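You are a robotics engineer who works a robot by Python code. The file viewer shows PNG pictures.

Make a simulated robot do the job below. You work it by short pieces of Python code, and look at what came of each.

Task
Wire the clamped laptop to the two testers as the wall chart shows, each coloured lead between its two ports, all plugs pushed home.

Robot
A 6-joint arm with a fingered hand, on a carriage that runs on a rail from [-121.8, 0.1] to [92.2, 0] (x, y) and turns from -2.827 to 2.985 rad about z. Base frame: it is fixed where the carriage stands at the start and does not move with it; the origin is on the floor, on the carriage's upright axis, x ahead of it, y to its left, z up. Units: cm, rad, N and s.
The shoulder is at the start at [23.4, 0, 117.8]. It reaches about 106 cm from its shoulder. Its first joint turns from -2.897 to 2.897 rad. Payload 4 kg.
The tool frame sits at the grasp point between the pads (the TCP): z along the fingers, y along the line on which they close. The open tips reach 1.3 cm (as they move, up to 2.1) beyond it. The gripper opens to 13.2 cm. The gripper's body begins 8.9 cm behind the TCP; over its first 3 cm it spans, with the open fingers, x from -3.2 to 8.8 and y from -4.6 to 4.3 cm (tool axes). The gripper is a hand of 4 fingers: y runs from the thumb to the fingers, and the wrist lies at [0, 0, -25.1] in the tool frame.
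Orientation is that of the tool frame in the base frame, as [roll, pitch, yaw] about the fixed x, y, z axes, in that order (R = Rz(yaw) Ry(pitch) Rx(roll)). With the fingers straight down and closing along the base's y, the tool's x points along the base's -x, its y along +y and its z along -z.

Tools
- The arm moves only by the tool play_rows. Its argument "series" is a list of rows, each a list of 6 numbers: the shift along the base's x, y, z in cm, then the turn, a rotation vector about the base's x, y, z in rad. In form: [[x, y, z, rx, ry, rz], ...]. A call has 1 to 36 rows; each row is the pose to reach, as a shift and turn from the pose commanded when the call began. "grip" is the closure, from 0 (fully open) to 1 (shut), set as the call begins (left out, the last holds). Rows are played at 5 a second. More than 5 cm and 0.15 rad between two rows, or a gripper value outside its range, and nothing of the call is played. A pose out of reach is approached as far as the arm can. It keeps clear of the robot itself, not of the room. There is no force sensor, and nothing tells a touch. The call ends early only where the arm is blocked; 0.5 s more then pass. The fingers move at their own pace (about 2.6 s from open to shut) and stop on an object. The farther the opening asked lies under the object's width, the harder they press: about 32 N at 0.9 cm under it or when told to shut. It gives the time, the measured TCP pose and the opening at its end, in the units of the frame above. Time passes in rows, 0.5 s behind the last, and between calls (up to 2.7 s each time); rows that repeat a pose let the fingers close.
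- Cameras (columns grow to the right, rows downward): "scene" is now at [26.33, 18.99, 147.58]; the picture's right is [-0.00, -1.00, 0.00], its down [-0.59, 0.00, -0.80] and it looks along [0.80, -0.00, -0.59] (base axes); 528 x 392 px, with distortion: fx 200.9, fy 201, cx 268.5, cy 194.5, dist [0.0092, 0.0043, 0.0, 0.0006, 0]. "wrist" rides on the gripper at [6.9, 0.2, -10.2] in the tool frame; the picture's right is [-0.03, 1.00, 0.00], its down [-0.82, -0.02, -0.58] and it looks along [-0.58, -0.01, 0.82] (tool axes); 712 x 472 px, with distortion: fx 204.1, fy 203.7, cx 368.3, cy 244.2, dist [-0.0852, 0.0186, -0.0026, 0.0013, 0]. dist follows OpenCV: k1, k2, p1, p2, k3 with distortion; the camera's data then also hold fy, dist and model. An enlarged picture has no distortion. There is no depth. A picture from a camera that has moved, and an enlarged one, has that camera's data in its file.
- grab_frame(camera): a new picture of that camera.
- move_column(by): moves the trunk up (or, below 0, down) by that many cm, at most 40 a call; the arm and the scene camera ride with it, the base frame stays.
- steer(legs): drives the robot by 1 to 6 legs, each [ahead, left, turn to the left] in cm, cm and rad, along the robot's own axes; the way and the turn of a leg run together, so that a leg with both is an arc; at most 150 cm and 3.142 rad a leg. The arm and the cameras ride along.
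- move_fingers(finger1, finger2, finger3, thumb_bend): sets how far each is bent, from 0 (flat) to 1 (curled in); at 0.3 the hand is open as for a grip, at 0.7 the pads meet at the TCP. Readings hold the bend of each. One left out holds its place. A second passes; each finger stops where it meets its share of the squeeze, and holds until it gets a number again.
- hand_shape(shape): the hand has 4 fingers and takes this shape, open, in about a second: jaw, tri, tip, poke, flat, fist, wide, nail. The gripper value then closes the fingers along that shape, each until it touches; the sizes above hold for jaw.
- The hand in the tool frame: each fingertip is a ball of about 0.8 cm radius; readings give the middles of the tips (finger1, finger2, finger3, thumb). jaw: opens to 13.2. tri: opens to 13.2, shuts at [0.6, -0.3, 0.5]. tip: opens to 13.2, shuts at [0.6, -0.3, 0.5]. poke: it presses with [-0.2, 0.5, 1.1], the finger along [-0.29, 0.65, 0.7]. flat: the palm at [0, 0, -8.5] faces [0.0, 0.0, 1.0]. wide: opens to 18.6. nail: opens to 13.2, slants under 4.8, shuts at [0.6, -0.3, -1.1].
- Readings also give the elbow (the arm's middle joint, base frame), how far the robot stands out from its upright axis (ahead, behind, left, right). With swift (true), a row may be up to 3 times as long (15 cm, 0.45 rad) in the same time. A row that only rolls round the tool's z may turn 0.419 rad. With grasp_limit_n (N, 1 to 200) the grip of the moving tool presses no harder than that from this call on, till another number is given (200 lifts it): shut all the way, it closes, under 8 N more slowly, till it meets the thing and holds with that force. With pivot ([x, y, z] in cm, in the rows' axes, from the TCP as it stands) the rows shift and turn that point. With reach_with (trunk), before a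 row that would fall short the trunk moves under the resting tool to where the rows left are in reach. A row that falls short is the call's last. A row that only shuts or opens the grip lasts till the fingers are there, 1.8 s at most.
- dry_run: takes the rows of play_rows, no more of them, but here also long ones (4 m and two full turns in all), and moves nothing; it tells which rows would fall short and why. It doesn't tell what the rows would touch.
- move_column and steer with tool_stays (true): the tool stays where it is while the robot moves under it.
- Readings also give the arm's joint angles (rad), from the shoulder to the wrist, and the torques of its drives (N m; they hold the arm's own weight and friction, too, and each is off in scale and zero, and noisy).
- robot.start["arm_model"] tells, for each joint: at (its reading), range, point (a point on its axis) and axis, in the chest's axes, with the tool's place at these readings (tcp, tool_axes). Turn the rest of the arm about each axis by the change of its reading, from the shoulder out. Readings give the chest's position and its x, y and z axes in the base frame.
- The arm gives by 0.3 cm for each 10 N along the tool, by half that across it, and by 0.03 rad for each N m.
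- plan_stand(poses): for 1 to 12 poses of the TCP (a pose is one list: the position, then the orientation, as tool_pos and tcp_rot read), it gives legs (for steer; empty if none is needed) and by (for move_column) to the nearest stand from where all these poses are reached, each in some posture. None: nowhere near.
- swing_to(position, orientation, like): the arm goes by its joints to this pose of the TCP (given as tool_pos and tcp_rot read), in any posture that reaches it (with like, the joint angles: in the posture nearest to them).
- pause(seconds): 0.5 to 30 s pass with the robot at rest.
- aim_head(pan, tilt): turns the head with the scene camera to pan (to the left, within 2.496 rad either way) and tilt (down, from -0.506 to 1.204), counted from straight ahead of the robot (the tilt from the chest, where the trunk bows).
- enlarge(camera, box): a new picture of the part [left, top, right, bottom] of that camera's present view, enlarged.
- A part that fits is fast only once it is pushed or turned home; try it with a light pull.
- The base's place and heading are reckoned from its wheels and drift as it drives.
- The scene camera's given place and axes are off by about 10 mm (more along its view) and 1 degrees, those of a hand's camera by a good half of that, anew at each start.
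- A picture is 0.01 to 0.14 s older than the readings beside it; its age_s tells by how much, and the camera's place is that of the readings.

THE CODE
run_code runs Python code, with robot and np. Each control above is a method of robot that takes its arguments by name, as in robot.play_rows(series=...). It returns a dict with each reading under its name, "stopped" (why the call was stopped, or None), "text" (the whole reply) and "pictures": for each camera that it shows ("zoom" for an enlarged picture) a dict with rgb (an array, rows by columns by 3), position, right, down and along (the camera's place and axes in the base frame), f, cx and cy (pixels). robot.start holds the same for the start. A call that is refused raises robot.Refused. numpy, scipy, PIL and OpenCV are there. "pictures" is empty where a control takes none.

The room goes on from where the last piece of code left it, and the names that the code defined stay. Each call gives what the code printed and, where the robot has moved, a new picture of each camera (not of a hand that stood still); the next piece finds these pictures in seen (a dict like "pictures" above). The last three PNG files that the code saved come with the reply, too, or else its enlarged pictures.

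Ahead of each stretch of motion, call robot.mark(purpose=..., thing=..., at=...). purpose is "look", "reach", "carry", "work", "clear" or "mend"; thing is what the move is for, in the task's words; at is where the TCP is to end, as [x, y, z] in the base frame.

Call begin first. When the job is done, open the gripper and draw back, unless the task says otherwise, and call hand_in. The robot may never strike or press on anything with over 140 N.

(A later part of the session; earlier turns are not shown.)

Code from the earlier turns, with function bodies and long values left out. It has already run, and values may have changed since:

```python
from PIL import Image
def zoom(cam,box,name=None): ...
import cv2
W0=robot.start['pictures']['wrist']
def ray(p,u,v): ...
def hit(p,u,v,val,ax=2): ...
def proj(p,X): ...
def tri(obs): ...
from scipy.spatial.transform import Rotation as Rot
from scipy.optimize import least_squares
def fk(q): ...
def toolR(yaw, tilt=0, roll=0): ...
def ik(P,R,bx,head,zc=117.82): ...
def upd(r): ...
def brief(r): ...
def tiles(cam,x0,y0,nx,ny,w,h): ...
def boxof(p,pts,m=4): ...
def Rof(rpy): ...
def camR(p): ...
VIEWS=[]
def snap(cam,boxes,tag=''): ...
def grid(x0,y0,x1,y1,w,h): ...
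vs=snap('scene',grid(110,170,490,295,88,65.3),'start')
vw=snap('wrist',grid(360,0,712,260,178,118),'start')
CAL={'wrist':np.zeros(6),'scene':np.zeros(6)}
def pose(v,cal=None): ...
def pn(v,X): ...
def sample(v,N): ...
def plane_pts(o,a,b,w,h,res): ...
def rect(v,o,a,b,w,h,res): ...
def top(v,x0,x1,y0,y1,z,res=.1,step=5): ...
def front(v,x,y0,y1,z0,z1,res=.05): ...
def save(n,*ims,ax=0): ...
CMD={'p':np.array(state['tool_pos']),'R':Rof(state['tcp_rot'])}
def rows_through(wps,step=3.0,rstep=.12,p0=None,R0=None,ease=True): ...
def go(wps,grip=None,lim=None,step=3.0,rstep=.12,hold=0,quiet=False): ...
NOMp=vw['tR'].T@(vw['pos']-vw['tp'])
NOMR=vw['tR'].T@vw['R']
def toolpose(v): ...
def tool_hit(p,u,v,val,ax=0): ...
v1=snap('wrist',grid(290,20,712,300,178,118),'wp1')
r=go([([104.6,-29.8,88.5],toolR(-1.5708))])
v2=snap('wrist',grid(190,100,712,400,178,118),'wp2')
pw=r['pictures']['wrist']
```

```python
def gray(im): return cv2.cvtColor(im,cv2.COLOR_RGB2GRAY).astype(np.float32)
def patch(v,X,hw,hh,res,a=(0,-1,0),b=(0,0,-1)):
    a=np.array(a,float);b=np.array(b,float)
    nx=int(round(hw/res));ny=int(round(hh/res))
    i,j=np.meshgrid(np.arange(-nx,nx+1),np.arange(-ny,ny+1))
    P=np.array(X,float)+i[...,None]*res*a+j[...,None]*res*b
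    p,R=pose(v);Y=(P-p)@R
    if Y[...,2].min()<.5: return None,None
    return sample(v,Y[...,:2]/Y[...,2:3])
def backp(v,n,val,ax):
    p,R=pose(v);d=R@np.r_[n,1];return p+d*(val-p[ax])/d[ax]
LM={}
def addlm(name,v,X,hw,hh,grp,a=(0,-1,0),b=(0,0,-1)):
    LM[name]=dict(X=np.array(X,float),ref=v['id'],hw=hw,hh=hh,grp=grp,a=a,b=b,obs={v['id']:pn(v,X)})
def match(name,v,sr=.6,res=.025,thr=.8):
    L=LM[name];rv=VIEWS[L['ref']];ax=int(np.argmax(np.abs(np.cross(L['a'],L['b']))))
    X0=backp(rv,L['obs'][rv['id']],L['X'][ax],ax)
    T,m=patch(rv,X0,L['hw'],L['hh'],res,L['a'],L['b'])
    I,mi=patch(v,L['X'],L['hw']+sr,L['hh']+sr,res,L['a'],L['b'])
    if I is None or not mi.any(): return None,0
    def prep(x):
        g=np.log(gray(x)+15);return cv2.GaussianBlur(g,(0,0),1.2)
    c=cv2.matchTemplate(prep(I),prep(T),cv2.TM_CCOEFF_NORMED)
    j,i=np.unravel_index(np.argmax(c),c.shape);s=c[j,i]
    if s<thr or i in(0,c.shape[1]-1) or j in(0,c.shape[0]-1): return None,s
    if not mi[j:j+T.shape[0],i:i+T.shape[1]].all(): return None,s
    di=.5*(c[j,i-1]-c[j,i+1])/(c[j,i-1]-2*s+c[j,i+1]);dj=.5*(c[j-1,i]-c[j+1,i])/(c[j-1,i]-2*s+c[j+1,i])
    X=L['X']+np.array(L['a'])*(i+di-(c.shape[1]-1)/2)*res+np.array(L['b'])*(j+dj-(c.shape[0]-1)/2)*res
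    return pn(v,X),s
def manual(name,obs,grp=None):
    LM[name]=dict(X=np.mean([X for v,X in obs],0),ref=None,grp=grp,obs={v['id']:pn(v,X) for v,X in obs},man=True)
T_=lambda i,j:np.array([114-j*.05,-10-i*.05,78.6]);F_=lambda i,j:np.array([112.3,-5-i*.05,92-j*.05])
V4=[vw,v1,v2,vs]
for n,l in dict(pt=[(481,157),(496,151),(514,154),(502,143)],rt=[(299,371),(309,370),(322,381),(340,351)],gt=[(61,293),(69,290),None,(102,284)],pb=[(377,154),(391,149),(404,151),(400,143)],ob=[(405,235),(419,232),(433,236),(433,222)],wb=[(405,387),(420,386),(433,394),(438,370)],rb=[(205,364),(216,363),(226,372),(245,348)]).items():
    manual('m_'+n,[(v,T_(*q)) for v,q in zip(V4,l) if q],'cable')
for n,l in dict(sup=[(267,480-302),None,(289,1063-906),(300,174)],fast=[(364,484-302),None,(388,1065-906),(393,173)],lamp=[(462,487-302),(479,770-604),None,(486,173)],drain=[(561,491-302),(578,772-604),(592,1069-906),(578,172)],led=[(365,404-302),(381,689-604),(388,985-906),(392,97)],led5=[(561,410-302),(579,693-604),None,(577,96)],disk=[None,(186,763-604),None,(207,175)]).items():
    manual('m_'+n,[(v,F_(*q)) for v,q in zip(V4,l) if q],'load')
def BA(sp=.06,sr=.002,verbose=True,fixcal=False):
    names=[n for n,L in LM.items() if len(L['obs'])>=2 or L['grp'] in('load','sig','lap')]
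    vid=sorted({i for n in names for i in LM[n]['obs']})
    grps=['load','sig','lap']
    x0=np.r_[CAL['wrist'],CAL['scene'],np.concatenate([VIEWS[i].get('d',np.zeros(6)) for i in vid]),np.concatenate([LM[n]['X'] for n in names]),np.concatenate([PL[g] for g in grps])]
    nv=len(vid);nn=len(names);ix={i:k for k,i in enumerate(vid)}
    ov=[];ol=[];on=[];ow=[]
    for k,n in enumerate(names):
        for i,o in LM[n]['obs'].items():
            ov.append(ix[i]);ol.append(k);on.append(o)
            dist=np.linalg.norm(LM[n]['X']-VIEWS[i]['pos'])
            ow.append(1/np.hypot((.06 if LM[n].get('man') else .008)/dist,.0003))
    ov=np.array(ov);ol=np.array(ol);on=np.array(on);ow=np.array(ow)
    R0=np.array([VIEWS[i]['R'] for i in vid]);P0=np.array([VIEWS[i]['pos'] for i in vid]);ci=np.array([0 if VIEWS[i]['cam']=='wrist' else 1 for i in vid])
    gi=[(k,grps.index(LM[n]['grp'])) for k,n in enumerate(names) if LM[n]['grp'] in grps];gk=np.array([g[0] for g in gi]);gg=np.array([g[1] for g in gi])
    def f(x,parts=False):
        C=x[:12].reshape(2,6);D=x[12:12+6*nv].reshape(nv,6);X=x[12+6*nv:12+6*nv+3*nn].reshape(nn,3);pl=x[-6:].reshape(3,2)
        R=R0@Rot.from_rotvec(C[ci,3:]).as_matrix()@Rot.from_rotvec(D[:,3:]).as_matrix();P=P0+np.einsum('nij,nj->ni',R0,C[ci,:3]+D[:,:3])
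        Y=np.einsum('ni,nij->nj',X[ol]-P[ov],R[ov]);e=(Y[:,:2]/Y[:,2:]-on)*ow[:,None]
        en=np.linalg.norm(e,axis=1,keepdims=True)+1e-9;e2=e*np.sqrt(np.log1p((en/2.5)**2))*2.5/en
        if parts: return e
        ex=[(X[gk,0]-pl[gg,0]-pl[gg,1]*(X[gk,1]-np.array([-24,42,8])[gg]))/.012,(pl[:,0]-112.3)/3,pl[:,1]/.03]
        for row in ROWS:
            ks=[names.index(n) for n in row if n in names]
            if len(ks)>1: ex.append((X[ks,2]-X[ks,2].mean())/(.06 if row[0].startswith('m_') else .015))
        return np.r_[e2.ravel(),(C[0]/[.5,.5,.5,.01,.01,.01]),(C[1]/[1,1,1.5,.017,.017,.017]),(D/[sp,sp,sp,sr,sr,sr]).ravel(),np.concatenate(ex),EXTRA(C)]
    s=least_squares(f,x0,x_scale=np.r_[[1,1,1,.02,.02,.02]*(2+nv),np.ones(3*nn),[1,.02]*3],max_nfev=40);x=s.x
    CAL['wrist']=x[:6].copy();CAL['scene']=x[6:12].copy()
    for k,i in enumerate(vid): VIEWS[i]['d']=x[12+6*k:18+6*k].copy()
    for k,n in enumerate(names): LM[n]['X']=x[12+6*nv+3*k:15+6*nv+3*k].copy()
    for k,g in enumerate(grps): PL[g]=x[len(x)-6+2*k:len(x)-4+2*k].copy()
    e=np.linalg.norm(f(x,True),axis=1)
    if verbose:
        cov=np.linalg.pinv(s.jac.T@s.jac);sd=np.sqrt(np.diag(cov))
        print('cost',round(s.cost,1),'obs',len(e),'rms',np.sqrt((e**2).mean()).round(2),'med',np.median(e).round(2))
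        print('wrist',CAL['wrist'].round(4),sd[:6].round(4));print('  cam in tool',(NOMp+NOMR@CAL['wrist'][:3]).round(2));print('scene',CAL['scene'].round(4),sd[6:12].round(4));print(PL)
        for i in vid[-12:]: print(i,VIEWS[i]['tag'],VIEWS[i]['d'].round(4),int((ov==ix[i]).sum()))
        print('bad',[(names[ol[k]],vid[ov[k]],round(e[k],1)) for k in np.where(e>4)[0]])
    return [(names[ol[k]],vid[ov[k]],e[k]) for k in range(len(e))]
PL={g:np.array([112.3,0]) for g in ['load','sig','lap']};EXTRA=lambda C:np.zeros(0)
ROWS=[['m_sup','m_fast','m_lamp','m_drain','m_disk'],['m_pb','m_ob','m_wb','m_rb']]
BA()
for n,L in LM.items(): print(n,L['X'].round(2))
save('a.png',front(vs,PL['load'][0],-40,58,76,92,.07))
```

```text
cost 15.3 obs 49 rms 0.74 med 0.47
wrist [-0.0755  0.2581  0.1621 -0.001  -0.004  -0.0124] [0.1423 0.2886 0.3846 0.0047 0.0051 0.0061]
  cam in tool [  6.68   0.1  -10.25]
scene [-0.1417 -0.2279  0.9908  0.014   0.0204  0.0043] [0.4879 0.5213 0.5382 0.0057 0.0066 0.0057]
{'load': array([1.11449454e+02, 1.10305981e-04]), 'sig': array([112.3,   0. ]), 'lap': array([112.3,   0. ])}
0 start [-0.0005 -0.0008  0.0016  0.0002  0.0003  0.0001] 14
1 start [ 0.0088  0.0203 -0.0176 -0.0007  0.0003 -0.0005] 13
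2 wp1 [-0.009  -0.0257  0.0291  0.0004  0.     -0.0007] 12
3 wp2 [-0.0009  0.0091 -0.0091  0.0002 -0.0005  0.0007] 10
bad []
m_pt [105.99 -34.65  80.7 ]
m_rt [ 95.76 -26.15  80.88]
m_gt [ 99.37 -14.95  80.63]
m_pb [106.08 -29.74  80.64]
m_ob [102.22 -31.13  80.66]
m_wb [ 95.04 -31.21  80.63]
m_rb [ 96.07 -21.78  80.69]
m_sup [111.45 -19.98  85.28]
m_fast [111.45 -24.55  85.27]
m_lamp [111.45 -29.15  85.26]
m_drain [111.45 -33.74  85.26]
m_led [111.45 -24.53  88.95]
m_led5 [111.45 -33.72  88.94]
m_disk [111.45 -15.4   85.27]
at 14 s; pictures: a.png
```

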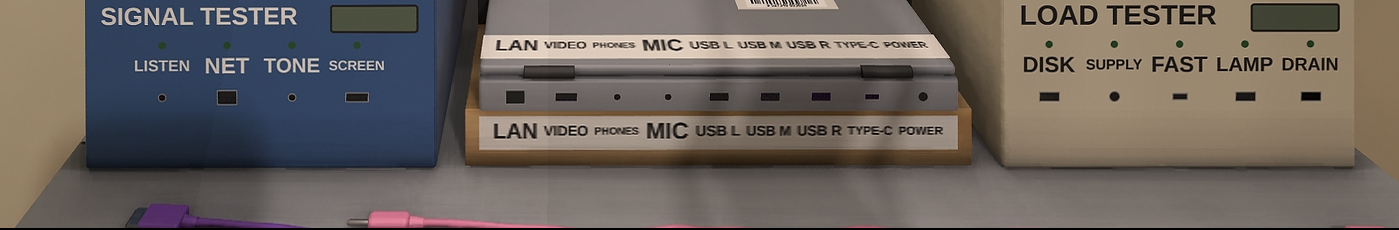

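```python
import inspect
G_=lambda i,j,x=None:np.array([PL['load'][0],58-i*.07,92-j*.07])
PORTS={'LISTEN':(162,98),'NET':(227,98),'TONE':(292,97),'SCREEN':(357,97),'LAN':(515,97),'VIDEO':(566,97),'PHONES':(617,97),'MIC':(668,97),'USBL':(719,97),'USBM':(770,97),'USBR':(821,97),'TYPEC':(872,97),'POWER':(923,97),'DISK':(1049,97),'SUPPLY':(1114,97),'FAST':(1180,97),'LAMP':(1245,97),'DRAIN':(1311,97)}
PG={n:('sig' if i<4 else 'lap' if i<13 else 'load') for i,n in enumerate(PORTS)}
for n,q in PORTS.items():
    addlm(n,vs,G_(*q),1.1 if n in('NET','SCREEN','LAN','VIDEO','USBL','USBM','USBR','DISK','LAMP','DRAIN') else .8,.85 if n=='NET' else .72 if n=='LAN' else .6,PG[n])
    if PG[n]!='lap':
        addlm(n+'_led',vs,G_(q[0],45),.6,.6,PG[n])
        for k,dx in enumerate([-14,14]): addlm(n+'_w%d'%k,vs,G_(q[0]+dx,65),1.0,.7,PG[n])
for k,i in enumerate(range(115,290,28)): addlm('sigT%d'%k,vs,G_(i,17),1.1,.9,'sig')
for k,i in enumerate(range(1035,1210,28)): addlm('loadT%d'%k,vs,G_(i,16),1.1,.9,'load')
for k,q in enumerate([(332,31),(417,31),(332,7),(417,7)]): addlm('sigD%d'%k,vs,G_(*q),.5,.5,'sig')
for k,q in enumerate([(1252,30),(1339,30),(1252,5),(1339,5)]): addlm('loadD%d'%k,vs,G_(*q),.5,.5,'load')
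for k,i in enumerate(range(505,935,26)): addlm('st%d'%k,vs,G_(i,131),1.0,.75,'stand')
GY={'load':-24,'sig':42,'lap':8,'stand':8}
PL={g:np.array([111.45,0]) for g in GY}
def BA(sp=.05,sr=.0015,verbose=True,fixcal=False):
    from scipy.sparse import lil_matrix
    grps=list(GY);ng=len(grps)
    names=[n for n,L in LM.items() if len(L['obs'])>=2 or L['grp'] in grps]
    vid=sorted({i for n in names for i in LM[n]['obs']})
    x0=np.r_[CAL['wrist'],CAL['scene'],np.concatenate([VIEWS[i].get('d',np.zeros(6)) for i in vid]),np.concatenate([LM[n]['X'] for n in names]),np.concatenate([PL[g] for g in grps])]
    nv=len(vid);nn=len(names);ix={i:k for k,i in enumerate(vid)}
    ov=[];ol=[];on=[];ow=[]
    for k,n in enumerate(names):
        for i,o in LM[n]['obs'].items():
            ov.append(ix[i]);ol.append(k);on.append(o)
            dist=np.linalg.norm(LM[n]['X']-VIEWS[i]['pos'])
            ow.append(1/np.hypot((.06 if LM[n].get('man') else .006)/dist,.0003))
    ov=np.array(ov);ol=np.array(ol);on=np.array(on);ow=np.array(ow)
    R0=np.array([VIEWS[i]['R'] for i in vid]);P0=np.array([VIEWS[i]['pos'] for i in vid]);ci=np.array([0 if VIEWS[i]['cam']=='wrist' else 1 for i in vid])
    gi=[(k,grps.index(LM[n]['grp'])) for k,n in enumerate(names) if LM[n]['grp'] in grps];gk=np.array([g[0] for g in gi]);gg=np.array([g[1] for g in gi]);gy=np.array(list(GY.values()))
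    rws=[([names.index(n) for n in row if n in names],(.06 if row[0].startswith('m_') else .02)) for row in ROWS]
    def f(x,parts=False):
        C=x[:12].reshape(2,6);D=x[12:12+6*nv].reshape(nv,6);X=x[12+6*nv:12+6*nv+3*nn].reshape(nn,3);pl=x[-2*ng:].reshape(ng,2)
        R=R0@Rot.from_rotvec(C[ci,3:]).as_matrix()@Rot.from_rotvec(D[:,3:]).as_matrix();P=P0+np.einsum('nij,nj->ni',R0,C[ci,:3]+D[:,:3])
        Y=np.einsum('ni,nij->nj',X[ol]-P[ov],R[ov]);e=(Y[:,:2]/Y[:,2:]-on)*ow[:,None]
        en=np.linalg.norm(e,axis=1,keepdims=True)+1e-6;e2=e*np.sqrt(np.log1p((en/2.5)**2))*2.5/en
        if parts: return e
        ex=[(X[gk,0]-pl[gg,0]-pl[gg,1]*(X[gk,1]-gy[gg]))/.015,(pl[:,0]-111.45)/3,(pl[:,0]-pl[:,0].mean())/.15,pl[:,1]/.02,(pl[:,1]-pl[:,1].mean())/.003]
        for ks,sg in rws:
            if len(ks)>1: ex.append((X[ks,2]-X[ks,2].mean())/sg)
        return np.r_[e2.ravel(),(C[0]/[.5,.5,.5,.01,.01,.01]),(C[1]/[1,1,1.5,.017,.017,.017]),(D/[sp,sp,sp,sr,sr,sr]).ravel(),np.concatenate(ex),EXTRA(C)]
    s=least_squares(f,x0,x_scale=np.r_[[1,1,1,.02,.02,.02]*(2+nv),np.ones(3*nn),[1,.02]*ng],max_nfev=25);x=s.x
    CAL['wrist']=x[:6].copy();CAL['scene']=x[6:12].copy()
    for k,i in enumerate(vid): VIEWS[i]['d']=x[12+6*k:18+6*k].copy()
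    for k,n in enumerate(names): LM[n]['X']=x[12+6*nv+3*k:15+6*nv+3*k].copy()
    for k,g in enumerate(grps): PL[g]=x[-2*ng:].reshape(ng,2)[k].copy()
    e=np.linalg.norm(f(x,True),axis=1)
    if verbose:
        cov=np.linalg.pinv(s.jac.T@s.jac);sd=np.sqrt(np.diag(cov))
        print('cost',round(s.cost,1),'obs',len(e),'rms',np.sqrt((e**2).mean()).round(2),'med',np.median(e).round(2))
        print('wrist',CAL['wrist'].round(4),sd[:6].round(4));print('  cam in tool',(NOMp+NOMR@CAL['wrist'][:3]).round(2));print('scene',CAL['scene'].round(4),sd[6:12].round(4));print({k:v.round(4).tolist() for k,v in PL.items()})
        for i in vid[-12:]: print(i,VIEWS[i]['tag'],VIEWS[i]['d'].round(4),int((ov==ix[i]).sum()))
        print('bad',[(names[ol[k]],vid[ov[k]],round(float(e[k]),1)) for k in np.where(e>4)[0]])
    return [(names[ol[k]],vid[ov[k]],e[k]) for k in range(len(e))]
def matchall(v,sr=.5,thr=.85,grps=None):
    c=0
    for n,L in LM.items():
        if L.get('man') or L['ref']==v['id'] or (grps and L['grp'] not in grps): continue
        p,R=pose(v);Y=(L['X']-p)@R
        if Y[2]<1: continue
        N=Y[:2]/Y[2]
        if not any(0<N[0]*t['f']+t['cx']<t['rgb'].shape[1] and 0<N[1]*t['f']+t['cy']<t['rgb'].shape[0] for t in v['tiles']): continue
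        d=L['X']-p
        if d[0]/np.linalg.norm(d)<.22: continue
        o,s=match(n,v,sr,thr=thr)
        if o is not None: L['obs'][v['id']]=o;c+=1
        else: L['obs'].pop(v['id'],None)
    return c
np.set_printoptions(suppress=True,linewidth=170)
ROWS=[[n for n in PORTS if PG[n]==g] for g in('sig','lap','load')]+[[n+'_led' for n in PORTS if PG[n]==g] for g in('sig','load')]+[['m_pb','m_ob','m_wb','m_rb']]
for it in range(2):
    print([matchall(v) for v in (vw,v1,v2)]);res=BA(verbose=it==1)
for n in PORTS: print(n,LM[n]['X'].round(2),list(LM[n]['obs']))
for n in LM:
    if n.startswith('m_'): print(n,LM[n]['X'].round(2))
```

```text
[28, 22, 9]
[28, 22, 9]
cost 30.2 obs 192 rms 0.47 med 0.21
wrist [-0.2081  0.3254  0.2531  0.0037  0.0004 -0.0125] [0.0691 0.2701 0.3747 0.0017 0.0027 0.0035]
  cam in tool [  6.57  -0.04 -10.21]
scene [-0.3727 -0.2578  0.6188  0.0134  0.0199  0.0056] [0.2915 0.4116 0.4106 0.0027 0.004  0.0029]
{'load': [111.4452, 0.002], 'sig': [111.4674, -0.0002], 'lap': [111.4913, 0.0022], 'stand': [111.4679, 0.0013]}
0 start [-0.0009 -0.0006  0.0007  0.0001  0.0002  0.    ] 98
1 start [ 0.0182  0.03   -0.0244 -0.0018 -0.001  -0.0013] 41
2 wp1 [-0.0224 -0.0429  0.0498  0.0007  0.0004 -0.0002] 34
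3 wp2 [ 0.0021  0.0161 -0.0229  0.0012  0.0006  0.0012] 19
bad []
LISTEN [111.46  47.1   85.15] [0]
NET [111.46  42.52  85.15] [0]
TONE [111.47  37.96  85.17] [0]
SCREEN [111.47  33.38  85.17] [0]
LAN [111.52  22.24  85.12] [0]
VIDEO [111.51  18.65  85.12] [0]
PHONES [111.51  15.05  85.13] [0, 1]
MIC [111.5   11.46  85.13] [0, 1]
USBL [111.49   7.86  85.12] [0, 1]
USBM [111.48   4.26  85.11] [0, 1]
USBR [111.47   0.68  85.12] [0, 1, 2]
TYPEC [111.46  -2.91  85.13] [0, 1, 2]
POWER [111.46  -6.5   85.13] [0, 1, 2]
DISK [111.45 -15.35  85.12] [0, 2]
SUPPLY [111.45 -19.95  85.11] [0, 1]
FAST [111.42 -24.59  85.12] [0, 1, 3]
LAMP [111.42 -29.14  85.12] [0, 1, 2]
DRAIN [111.41 -33.79  85.11] [0, 1, 2, 3]
m_pt [105.96 -34.68  80.58]
m_rt [ 95.7  -26.18  80.73]
m_gt [ 99.3 -14.9  80.5]
m_pb [106.05 -29.76  80.51]
m_ob [102.18 -31.16  80.53]
m_wb [ 94.99 -31.25  80.49]
m_rb [ 96.   -21.77  80.55]
m_sup [111.45 -19.96  85.16]
m_fast [111.44 -24.56  85.17]
m_lamp [111.43 -29.17  85.16]
m_drain [111.42 -33.77  85.16]
m_led [111.45 -24.56  88.85]
m_led5 [111.43 -33.75  88.86]
m_disk [111.46 -15.36  85.15]
at 14 s; pictures: none, as the robot has not moved
```

```python
def camtool():
    c=CAL['wrist'];return NOMp+NOMR@c[:3],NOMR@Rot.from_rotvec(c[3:]).as_matrix()
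def proj_tool(t,X,dz=0):
    p,R=camtool();Y=(np.array(X,float)-p-np.array([0,0,dz]))@R;return Y[...,:2]/Y[...,2:3]*t['f']+[t['cx'],t['cy']],Y[...,2]
ft=zoom('wrist',[290,170,460,283])
im=cv2.resize(ft['rgb'],None,fx=1.5,fy=1.5,interpolation=cv2.INTER_CUBIC)
sph=np.random.randn(4000,3);sph/=np.linalg.norm(sph,axis=1,keepdims=True)
for c in r['fingertips']:
    uv,_=proj_tool(ft,np.array(c)+.8*sph);h=cv2.convexHull((uv*1.5+.25).astype(np.float32)).astype(np.int32);cv2.polylines(im,[h],True,(255,255,0),1)
Image.fromarray(im).save('a.png');print(r['fingertips'])
save('b.png',top(vs,83,114,-42,60,80.6,.08))
save('c.png',top(v2,99,113,-38,-24,80.9,.02,1),top(v1,99,113,-38,-24,80.9,.02,1),ax=1)
```

```text
[[1.89, 2.5, 0.57], [-1.78, 2.11, 0.6], [-1.8, -2.12, 0.62], [1.79, -2.52, 0.62]]
at 14 s; pictures: a.png, b.png, c.png
```

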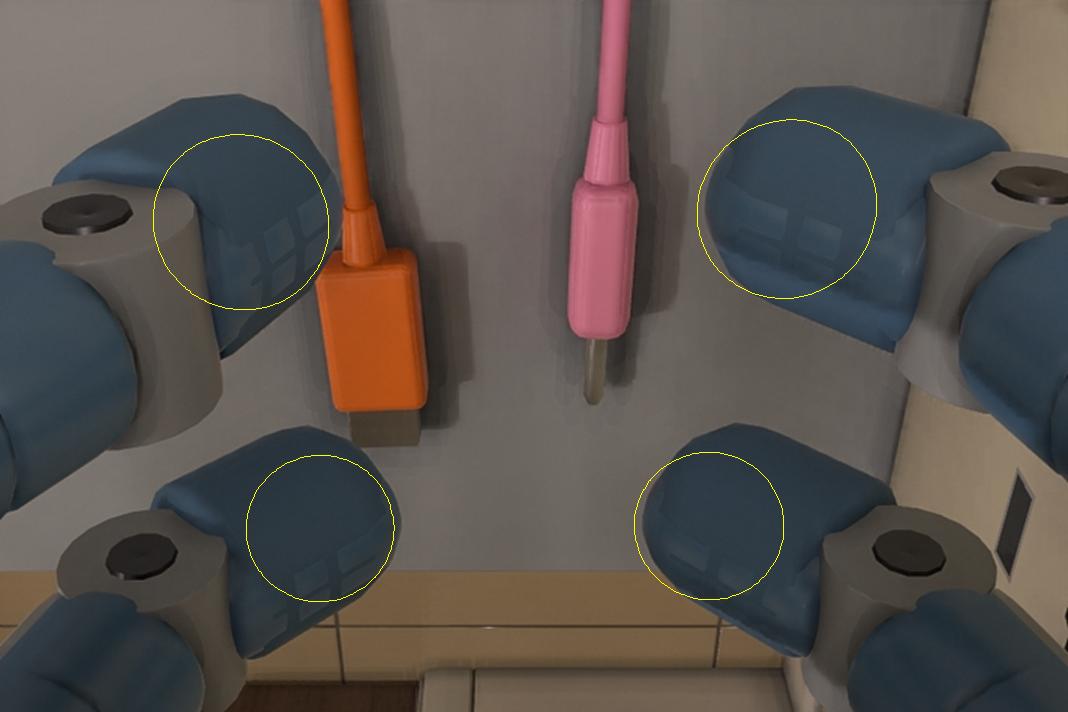

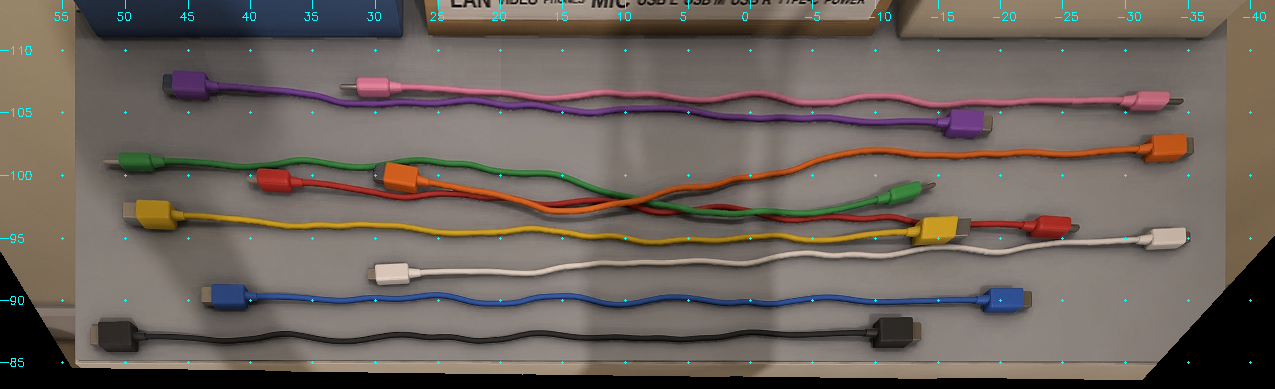

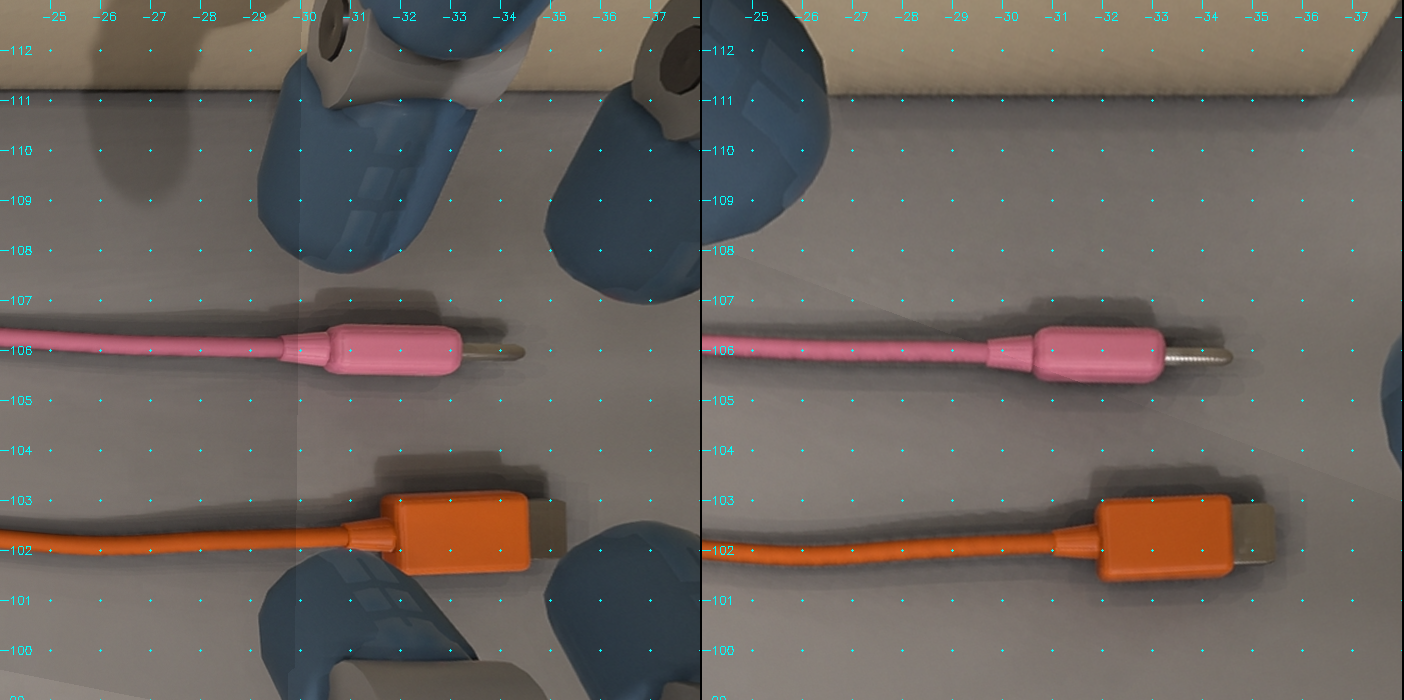

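```python
def tool_hit(p,u,v,val,ax=0):
    cp,cR=camtool();q=dict(p);q['position']=cp;q['right'],q['down'],q['along']=cR.T
    return hit(q,u,v,val,ax)
for xo in (.95,1.1):
  for n,(u,v,x) in dict(dip2=(908,552,-1.8),dip3=(141,556,-1.8),dip1=(1036,184,1.8),dipT=(87,214,1.8)).items(): print(xo,n,tool_hit(ft,u/1.5,v/1.5,x+xo).round(2))
def rect_tool(t,x,res=.02,y0=-8,y1=8,z0=-8,z1=2):
    P=plane_pts([x,y0,z0],[0,1,0],[0,0,1],y1-y0,z1-z0,res);uv,_=proj_tool(t,P)
    im=cv2.remap(t['rgb'],uv[...,0].astype(np.float32),uv[...,1].astype(np.float32),cv2.INTER_CUBIC)
    for y in range(y0,y1):
        for z in range(z0,z1): cv2.circle(im,(int((y-y0)/res),int((z-z0)/res)),1,(255,255,0),-1)
    return im
fb=zoom('wrist',[220,200,520,400])
save('a.png',rect_tool(fb,-.8),rect_tool(fb,-1.8))
sb=zoom('scene',[405,170,493,235],'b.png')
```

```text
0.95 dip2 [-0.85  3.68 -1.03]
0.95 dip3 [-0.85 -3.53 -1.02]
0.95 dip1 [ 2.75  4.05 -0.96]
0.95 dipT [ 2.75 -3.23 -1.36]
1.1 dip2 [-0.7   3.61 -1.21]
1.1 dip3 [-0.7  -3.46 -1.21]
1.1 dip1 [ 2.9   3.89 -1.32]
1.1 dipT [ 2.9  -3.11 -1.71]
at 14 s; pictures: a.png, b.png
```

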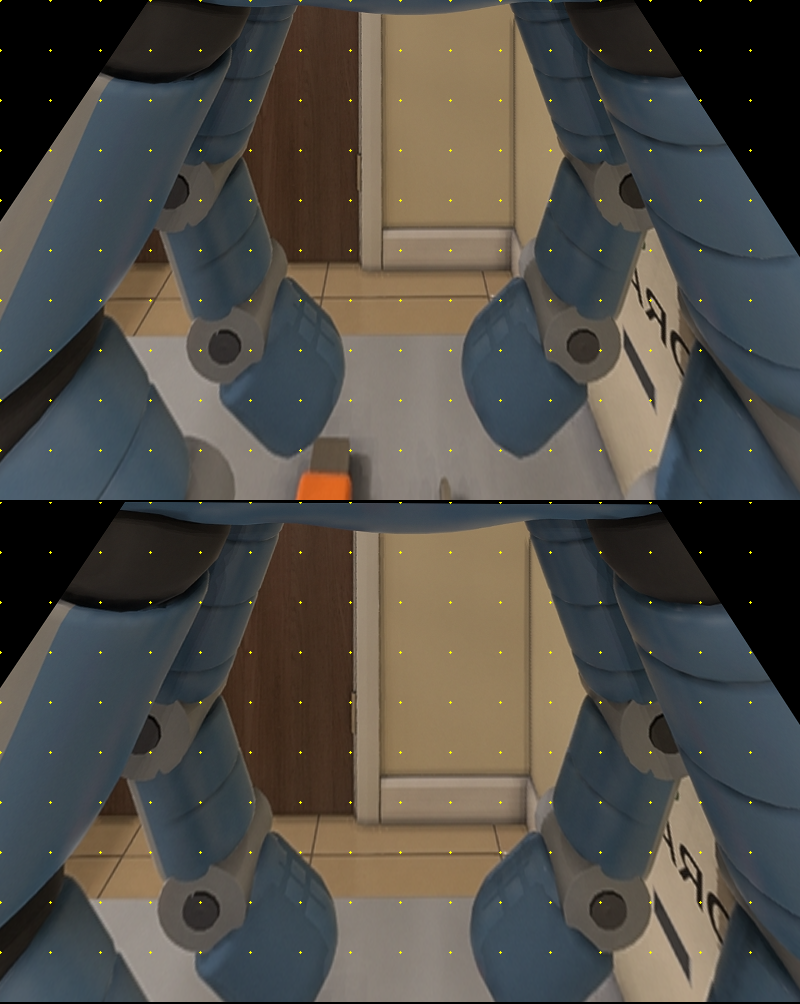

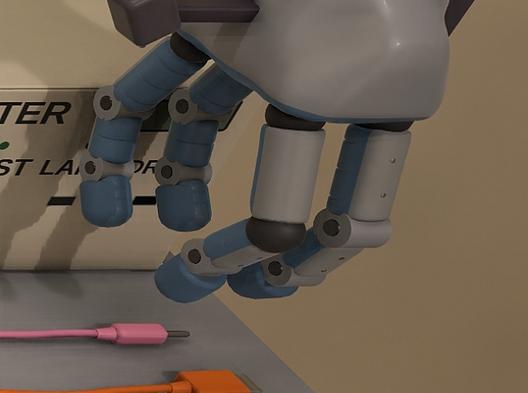

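```python
by=lambda y:0.7-(y-0.8)/17.2
r=robot.move_fingers(finger1=by(1.9),finger2=by(1.95),finger3=by(1.35),thumb_bend=by(1.6));brief(r);print(r['fingertips'])
r=go([([105.55,-29.7,85.5],toolR(-1.585)),([105.68,-29.7,82.4],toolR(-1.585),1.6)])
print(r['joint torques'],r['fingertips'])
v3=snap('wrist',[[290,170,460,283]],'pinkR pre');Image.fromarray(v3['tiles'][0]['rgb']).save('a.png');print(toolpose(v3)[0])
sb=zoom('scene',[405,190,493,255],'b.png')
```

```text
t 15.1 stop None pos [104.52, -29.84, 88.43] rot [-3.137, 0.0, 1.575] w 2.18 bend [0.63, 0.63, 0.65, 0.65] chest [56.78, 0.13, 95.92]
[[1.72, 2.0, 0.55], [-1.76, 1.85, 0.58], [-1.79, -1.45, 0.57], [1.71, -1.68, 0.62]]
t 16.4 n 4 stop None pos [105.51, -29.91, 82.42] err [-0.17 -0.21  0.02] [0.     0.0006 0.0044] w 2.18 bend [0.63, 0.63, 0.65, 0.65] chest [56.78, 0.13, 95.92]
[-0.83, -22.83, 0.01, -6.4, -0.09, -0.18, -0.09] [[1.72, 2.0, 0.55], [-1.76, 1.85, 0.58], [-1.79, -1.45, 0.57], [1.71, -1.68, 0.62]]
[105.55319648 -29.85577545  82.58266112]
at 16 s; pictures: scene, wrist, a.png, b.png
```

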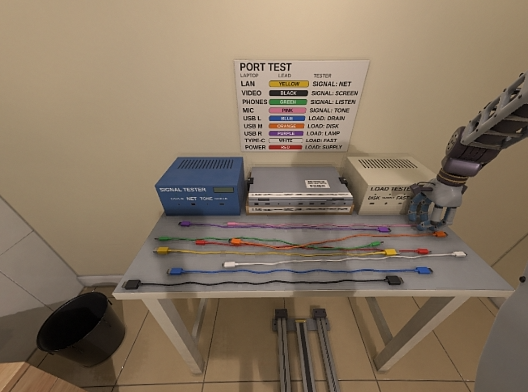

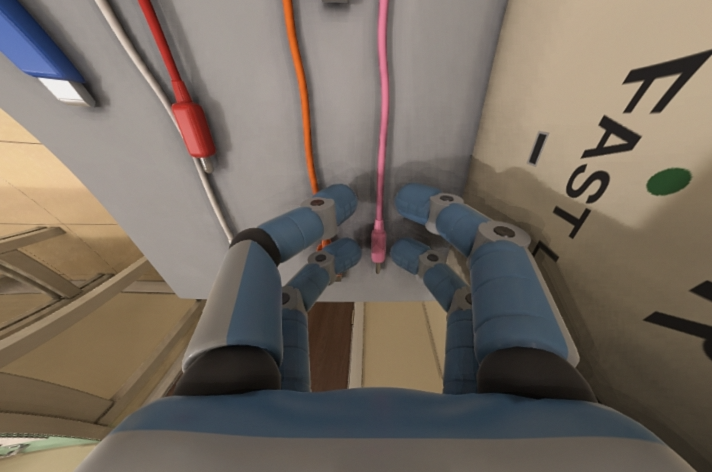

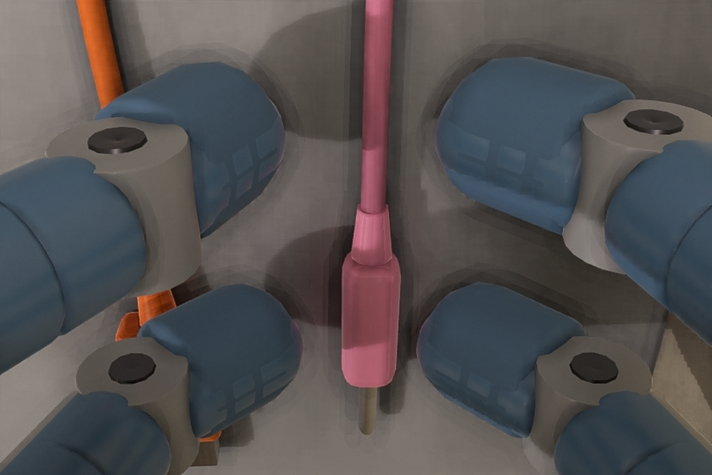

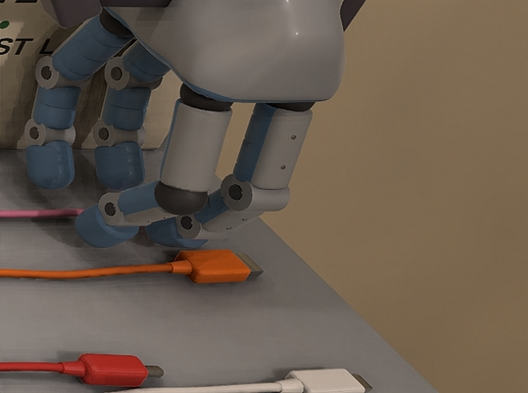

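```python
from scipy.spatial import ConvexHull
from scipy.ndimage import map_coordinates, gaussian_filter1d
# dims: L,W,H,r,nose len,nose w,nose h
DIM={'audio':[2.6,1.0,1.0,.2,1.4,.35,.35],'usb':[2.6,1.6,.85,.15,1.0,1.2,.45],'c':[2.6,1.3,.8,.15,.65,.83,.26],'dc':[2.6,1.2,1.2,.2,.9,.55,.55],'lan':[2.6,1.7,1.4,.15,1.2,1.17,.8],'hdmi':[2.6,2.1,1.1,.15,.9,1.4,.45]}
TYPE=dict(pink='audio',green='audio',blue='usb',orange='usb',purple='usb',white='c',red='dc',yellow='lan',black='hdmi')
_u=np.array([[np.cos(a)*np.cos(b),np.sin(a)*np.cos(b),np.sin(b)] for a in np.linspace(0,np.pi/2,6) for b in np.linspace(0,np.pi/2,6)])
_sg=np.array([[a,b,c] for a in(-1,1) for b in(-1,1) for c in(-1,1)],float)
_c=np.linspace(0,2*np.pi,32,endpoint=False)
BOOT=[1.0,.36,.27]
def parts(ty,d):
    L,W,H,r,n,w,h=d
    body=(np.array([-L/2,0,0])+_sg[:,None,:]*((np.array([L,W,H])/2-r)+r*_u)[None]).reshape(-1,3)
    ring=lambda x,ry,rz:np.c_[np.full(32,x),ry*np.cos(_c),rz*np.sin(_c)]
    if ty=='audio': nose=np.r_[ring(0,w/2,w/2),ring(n-.18,w/2,w/2),ring(n-.06,w*.36,w*.36),ring(n,w*.18,w*.18)]
    elif ty=='dc': nose=np.r_[ring(0,w/2,w/2),ring(n-.1,w/2,w/2),ring(n,w/2-.07,w/2-.07)]
    else:
        rc=lambda x,a,b:np.array([[x,s*a,t*b] for s in(-1,1) for t in(-1,1)])
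        nose=np.r_[rc(0,w/2,h/2),rc(n-.07,w/2,h/2),rc(n,w/2-.04,h/2-.04)]
    boot=np.r_[ring(-L,BOOT[1],BOOT[1]),ring(-L-BOOT[0],BOOT[2],BOOT[2])]
    return [body,nose,boot]
def Tm(x): return np.array(x[:3]),Rot.from_euler('xyz',x[3:6]).as_matrix()
class Im:
    # a local pinhole picture with its pose in the frame in which the plug is fitted
    def __init__(s,v,X,frame='base',half=4.2,f=None):
        p,R=pose(v) if frame=='base' else camtool()
        s.p,s.R=p,R;Y=(np.array(X)-p)@R;s.f=f or max(t['f'] for t in v['tiles']);s.f=max(s.f,45*Y[2])
        k=int(half/Y[2]*s.f*np.linalg.norm(Y)/Y[2]);s.c=np.array([k,k])-Y[:2]/Y[2]*s.f
        i,j=np.meshgrid(np.arange(2*k+1),np.arange(2*k+1))
        s.rgb,s.ok=sample(v,np.stack([(i-s.c[0])/s.f,(j-s.c[1])/s.f],-1))
        s.ok=cv2.erode(s.ok.astype(np.uint8),np.ones((9,9)))>0
        s.lab=cv2.cvtColor(s.rgb.astype(np.float32)/255,cv2.COLOR_RGB2Lab);s.lab[...,1:]*=1.5;s.scale=s.f/Y[2];s.v=v;s.ex=[]
    def pr(s,X):
        Y=(X-s.p)@s.R;return Y[...,:2]/Y[...,2:3]*s.f+s.c
def contour(im,ty,d,x,gap=4):
    t,R=Tm(x);ps=parts(ty,d);uv=[im.pr(P@R.T+t) for P in ps];hl=[ConvexHull(u).vertices for u in uv];out=[]
    poly=[u[h].astype(np.float32) for u,h in zip(uv,hl)]
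    for k in (0,1):
        h=hl[k];acc=0
        for a,b in zip(h,np.roll(h,-1)):
            e=uv[k][b]-uv[k][a];l=np.linalg.norm(e)
            if l<1e-6: continue
            nrm=np.array([e[1],-e[0]])/l
            while acc<l:
                q=uv[k][a]+e*acc/l;oth=[2] if k==0 else [0,2]
                if all(cv2.pointPolygonTest(poly[o],(float(q[0]),float(q[1])),True)<-3 for o in oth) and all(cv2.pointPolygonTest(pp,(float(q[0]),float(q[1])),True)<-3 for pp in im.ex): out.append((k,a,b,acc/l,q,nrm))
                acc+=gap if k==0 else gap*.6
            acc-=l
    return out,poly
def search(im,C,rad):
    if not C: return np.zeros(0),np.zeros(0)
    Q=np.array([c[4] for c in C]);N=np.array([c[5] for c in C]);T=N[:,::-1]*[1,-1];s=np.arange(-rad-3,rad+3.01,.5);pr=0
    for o in(-1.5,0,1.5):
        P=Q[:,None]+N[:,None]*s[None,:,None]+T[:,None]*o
        pr=pr+np.stack([map_coordinates(im.lab[...,c],[P[...,1],P[...,0]],order=1,mode='nearest') for c in range(3)],-1)/3
    g=np.linalg.norm(gaussian_filter1d(pr,2,axis=1,order=1),axis=2)*2
    gw=g*np.exp(-.5*(s/(rad*.9))**2);gw[:,np.abs(s)>rad]=0;k=gw.argmax(1).clip(1,len(s)-2);ii=np.arange(len(C))
    a,b,c=g[ii,k-1],g[ii,k],g[ii,k+1];dk=(.5*(a-c)/np.minimum(a-2*b+c,-1e-6)).clip(-1,1)
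    ok=map_coordinates(im.ok.astype(float),[Q[:,1],Q[:,0]],order=0)>.5
    return s[k]+dk*.5,np.clip((b-.7)/3,0,1)*ok*(b>=np.maximum(a,c)-1e-6)
def fitplug(ims,col,x0,sig,dsig=None,rads=(.25,.15,.08,.05,.04),extra=None,xp=None,d0=None):
    ty=TYPE[col];d0=np.array(DIM[ty] if d0 is None else d0,float);x=np.array(x0,float);d=d0.copy();xp=np.array(x0 if xp is None else xp,float);sig=np.array(sig,float)
    ds=np.full(7,1e-5) if dsig is None else np.maximum(np.array(dsig,float),1e-5)
    for rad in rads:
        data=[]
        for im in ims:
            C,_=contour(im,ty,d,x);off,w=search(im,C,max(2,rad*im.scale))
            if len(C): data.append((im,np.array([c[:3] for c in C]),np.array([c[3] for c in C]),np.array([c[4]+c[5]*o for c,o in zip(C,off)]),np.array([c[5] for c in C]),w))
        sc=max(.7,rad*12)
        def f(z):
            t,R=Tm(z[:6]);ps=parts(ty,z[6:]);o=[]
            for im,idx,fr,Q,N,w in data:
                U=np.zeros((len(fr),2))
                for k in(0,1):
                    m=idx[:,0]==k
                    if m.any():
                        u=im.pr(ps[k]@R.T+t);U[m]=u[idx[m,1]]*(1-fr[m,None])+u[idx[m,2]]*fr[m,None]
                e=((U-Q)*N).sum(1)/sc;o.append(np.sign(e)*np.sqrt(np.log1p(e*e)*w)*.6)
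            return np.r_[np.concatenate(o),(z[:6]-xp)/sig,(z[6:]-d0)/ds,extra(z) if extra else []]
        s=least_squares(f,np.r_[x,d],x_scale=np.r_[np.minimum(sig,.1),np.minimum(ds,.1)],max_nfev=20);x,d=s.x[:6],s.x[6:]
    sd=np.sqrt(np.diag(np.linalg.pinv(s.jac.T@s.jac,rcond=1e-14)))
    return x,d,sd
def drawplug(im,col,x,d=None,size=520):
    ty=TYPE[col];d=DIM[ty] if d is None else d;k=size/im.rgb.shape[0];o=cv2.resize(im.rgb,None,fx=k,fy=k,interpolation=cv2.INTER_CUBIC)
    C,poly=contour(im,ty,d,x,gap=max(3,5/k))
    for c in C: cv2.circle(o,tuple(np.round(((c[4]+.5)*k-.5)*8).astype(int).tolist()),5,(0,255,255),-1,cv2.LINE_AA,3)
    return o
ZT=80.08
def ontable(col): return lambda z:np.array([(z[2]-ZT-z[8]/2)/.15])
ims=[Im(v,[106,-32.4,80.55],half=3.2) for v in (vw,v1,v2)]
xpk,d,sd=fitplug(ims,'pink',[105.97,-33.25,80.55,0,0,-1.589],[.3,.3,.3,.02,.03,.1],[.2,.2,.2,.1,.2,.1,0]);print(xpk.round(3),d.round(3),sd.round(3))
save('a.png',*[drawplug(i,'pink',xpk,d,450) for i in ims],ax=1)
ims=[Im(v,[102.3,-33.8,80.55],half=3.2) for v in (vw,v1,v2)]
x,d,sd=fitplug(ims,'orange',[102.3,-34.6,80.5,0,0,-1.54],[.3,.3,.3,.02,.03,.1],[.2,.2,.2,.1,.2,.1,.05]);print(x.round(3),d.round(3),sd.round(3))
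save('b.png',*[drawplug(i,'orange',x,d,450) for i in ims],ax=1)
```

```text
[105.965 -33.277  80.561  -0.001  -0.013  -1.613] [2.607 0.974 0.944 0.289 1.405 0.08  0.35 ] [0.007 0.012 0.026 0.019 0.017 0.005 0.037 0.016 0.066 0.04  0.032 0.007 0.   ]
[102.374 -34.604  80.452   0.007   0.019  -1.524] [2.614 1.548 1.    0.165 0.924 1.146 0.416] [0.004 0.008 0.016 0.01  0.011 0.003 0.016 0.01  0.047 0.026 0.01  0.012 0.043]
at 16 s; pictures: a.png, b.png
```

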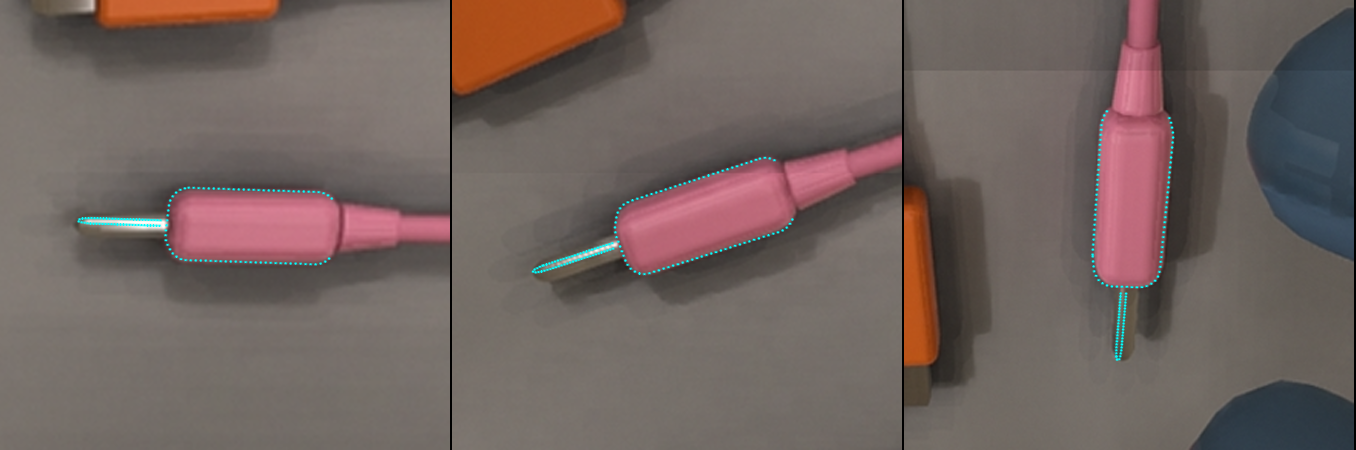

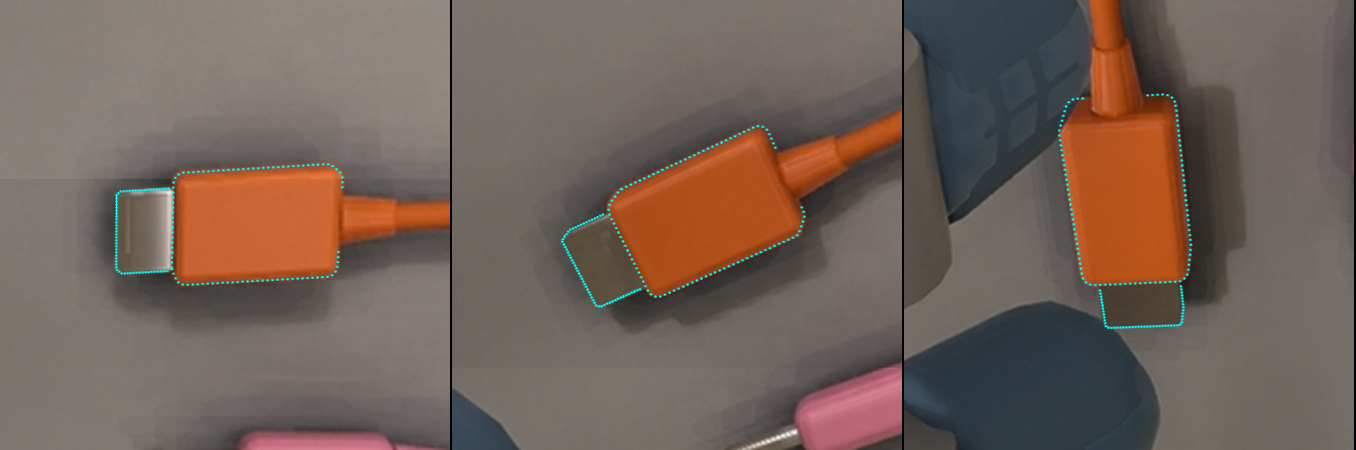

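```python
DIM['audio']=[2.6,.97,.97,.29,1.4,.32,.32];DIM['usb']=[2.61,1.55,.98,.165,.92,1.15,.42];ZT=80.02
FLIP=np.diag([-1.,1,-1])
# frame H: the tool frame turned so that x is the nose's way and z is up
def camH():
    p,R=camtool();return FLIP@p,FLIP@R
def ImH(v,X,half=3.2):
    s=Im.__new__(Im);p,R=camH();s.p,s.R=p,R;Y=(np.array(X)-p)@R;s.f=max(t['f'] for t in v['tiles'])
    k=int(half/Y[2]*s.f*np.linalg.norm(Y)/Y[2]);s.c=np.array([k,k])-Y[:2]/Y[2]*s.f
    i,j=np.meshgrid(np.arange(2*k+1),np.arange(2*k+1))
    s.rgb,s.ok=sample(v,np.stack([(i-s.c[0])/s.f,(j-s.c[1])/s.f],-1));s.ok=cv2.erode(s.ok.astype(np.uint8),np.ones((9,9)))>0
    s.lab=cv2.cvtColor(s.rgb.astype(np.float32)/255,cv2.COLOR_RGB2Lab);s.lab[...,1:]*=1.5;s.scale=s.f/Y[2];s.v=v;s.ex=[];return s
def poseH(v):
    p,R=pose(v);cp,cR=camH();RH=R@cR.T;return p-RH@cp,RH
def toH(v,x):
    p,R=poseH(v);t,Q=Tm(x);return np.r_[R.T@(t-p),Rot.from_matrix(R.T@Q).as_euler('xyz')]
def toB(v,x):
    p,R=poseH(v);t,Q=Tm(x);return np.r_[R@t+p,Rot.from_matrix(R@Q).as_euler('xyz')]
x0=toH(v3,xpk);print(x0.round(3))
im=ImH(v3,x0[:3]-[.8,0,0]);x,d,sd=fitplug([im],'pink',x0,[.3,.3,.3,.02,.02,.1]);print(x.round(3),sd[:6].round(3),toB(v3,x).round(3))
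save('a.png',drawplug(im,'pink',x))
```

```text
[ 3.414  0.444 -2.028 -0.001 -0.012 -0.033]
[ 3.192  0.461 -1.677 -0.016 -0.004 -0.007] [0.068 0.005 0.077 0.017 0.01  0.003] [105.984 -33.055  80.912  -0.016  -0.005  -1.587]
at 16 s; pictures: a.png
```

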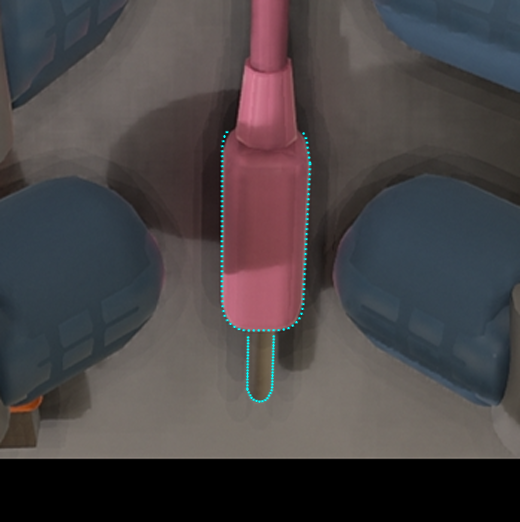

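```python
for b in [[490,60,668,178],[520,150,698,268],[560,20,712,121]]: v3['tiles'].append(zoom('wrist',b))
print(matchall(v3));res=BA()
ims=[Im(v,[106,-32.4,80.55],half=3.2) for v in (v1,v2,v3)]
xpk,d,sd=fitplug(ims,'pink',[105.97,-33.25,80.55,0,0,-1.6],[.3,.3,.3,.02,.03,.1],[.1,.1,.1,.1,.1,0,0]);print(xpk.round(3),d.round(3),sd.round(3))
save('a.png',*[drawplug(i,'pink',xpk,d,450) for i in ims],ax=1)
print(toH(v3,xpk).round(3))
```

```text
3
cost 32.8 obs 195 rms 0.48 med 0.21
wrist [-0.1849  0.3474  0.2773  0.0032  0.0003 -0.0124] [0.0634 0.2678 0.3743 0.0016 0.0027 0.0035]
  cam in tool [  6.54  -0.01 -10.2 ]
scene [-0.1812 -0.31    0.818   0.0137  0.0201  0.0056] [0.2648 0.4091 0.3923 0.0027 0.004  0.0029]
{'load': [111.4329, 0.002], 'sig': [111.4561, -0.0002], 'lap': [111.481, 0.0022], 'stand': [111.4566, 0.0013]}
0 start [-0.0005 -0.0008  0.0009  0.0001  0.0002  0.    ] 98
1 start [ 0.033   0.0199 -0.0096 -0.0016 -0.001  -0.0013] 41
2 wp1 [-0.0396 -0.0299  0.0361  0.0008  0.0005 -0.0001] 34
3 wp2 [-0.0062  0.0414 -0.0714  0.0015  0.0008  0.0015] 19
4 pinkR pre [ 0.0109 -0.0279  0.0477 -0.0005 -0.0003 -0.0003] 3
bad []
[106.016 -33.292  80.68   -0.001  -0.012  -1.589] [2.66  0.999 0.987 0.357 1.371 0.32  0.32 ] [0.003 0.013 0.014 0.018 0.013 0.002 0.031 0.007 0.04  0.023 0.025 0.    0.   ]
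[ 3.417  0.489 -1.859 -0.001 -0.01  -0.009]
at 16 s; pictures: a.png
```

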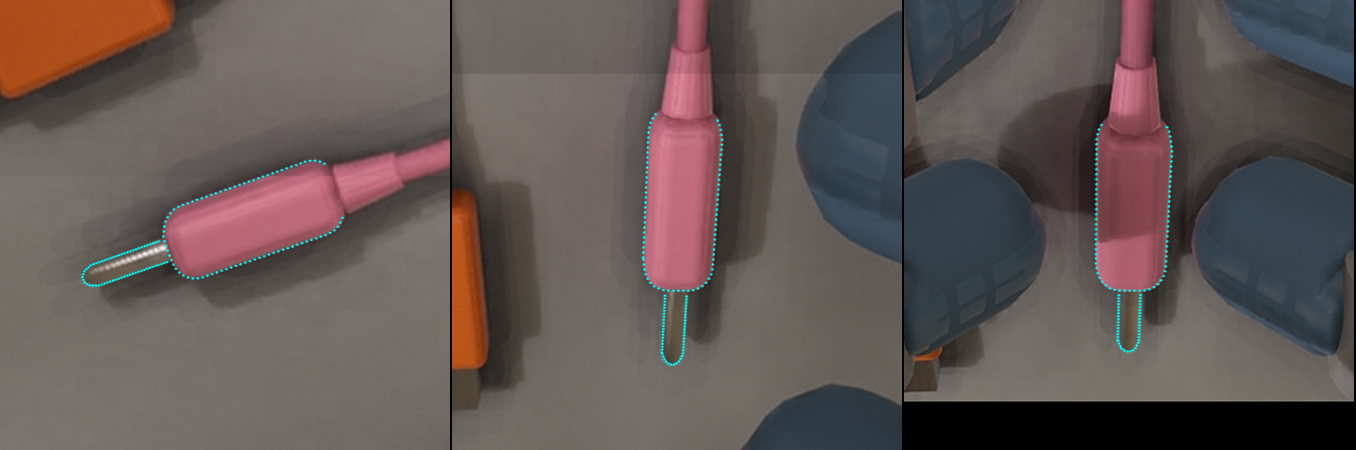

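```python
DIM['audio']=[2.63,1.0,1.0,.33,1.38,.33,.33]
def rel(dp,dR=None): return (CMD['p']+np.array(dp,float),CMD['R'] if dR is None else Rot.from_rotvec(dR).as_matrix()@CMD['R'])
r=go([rel([.2,0,-.4]),rel([.2,0,-1.12])],step=.8)
print(r['joint torques'],r['fingertips'])
r=robot.move_fingers(finger2=.75,finger3=.75);brief(r);print(r['joint torques'],r['fingertips'])
PB=[[322,190,440,290]]
v4=snap('wrist',[[305,195,455,295]],'pinkR grip');Image.fromarray(v4['tiles'][0]['rgb']).save('a.png');print(toolpose(v4)[0])
sb=zoom('scene',[405,190,493,255],'b.png')
```

```text
t 17.4 n 2 stop None pos [105.76, -29.67, 81.53] err [-0.12  0.03  0.25] [-0.     -0.0006  0.0044] w 1.91 bend [0.65, 0.63, 0.66, 0.65] chest [56.75, 0.14, 95.93]
[-0.65, -20.38, 0.23, -6.66, -0.03, -1.11, -0.05] [[1.76, 1.81, 0.42], [-1.78, 1.89, 0.57], [-1.74, -1.52, 0.51], [1.81, -1.65, 0.67]]
t 18.5 stop None pos [105.75, -29.7, 81.5] rot [3.138, -0.003, 1.559] w 2.02 bend [0.63, 0.67, 0.71, 0.65] chest [56.75, 0.13, 95.93]
[-2.2, -20.19, 0.21, -6.32, 0.45, -1.13, -0.05] [[1.75, 1.96, 0.53], [-1.8, 1.47, 0.4], [-1.8, -0.67, 0.21], [1.73, -1.58, 0.44]]
[105.79607958 -29.67136319  81.45509207]
at 19 s; pictures: scene, wrist, a.png, b.png
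```

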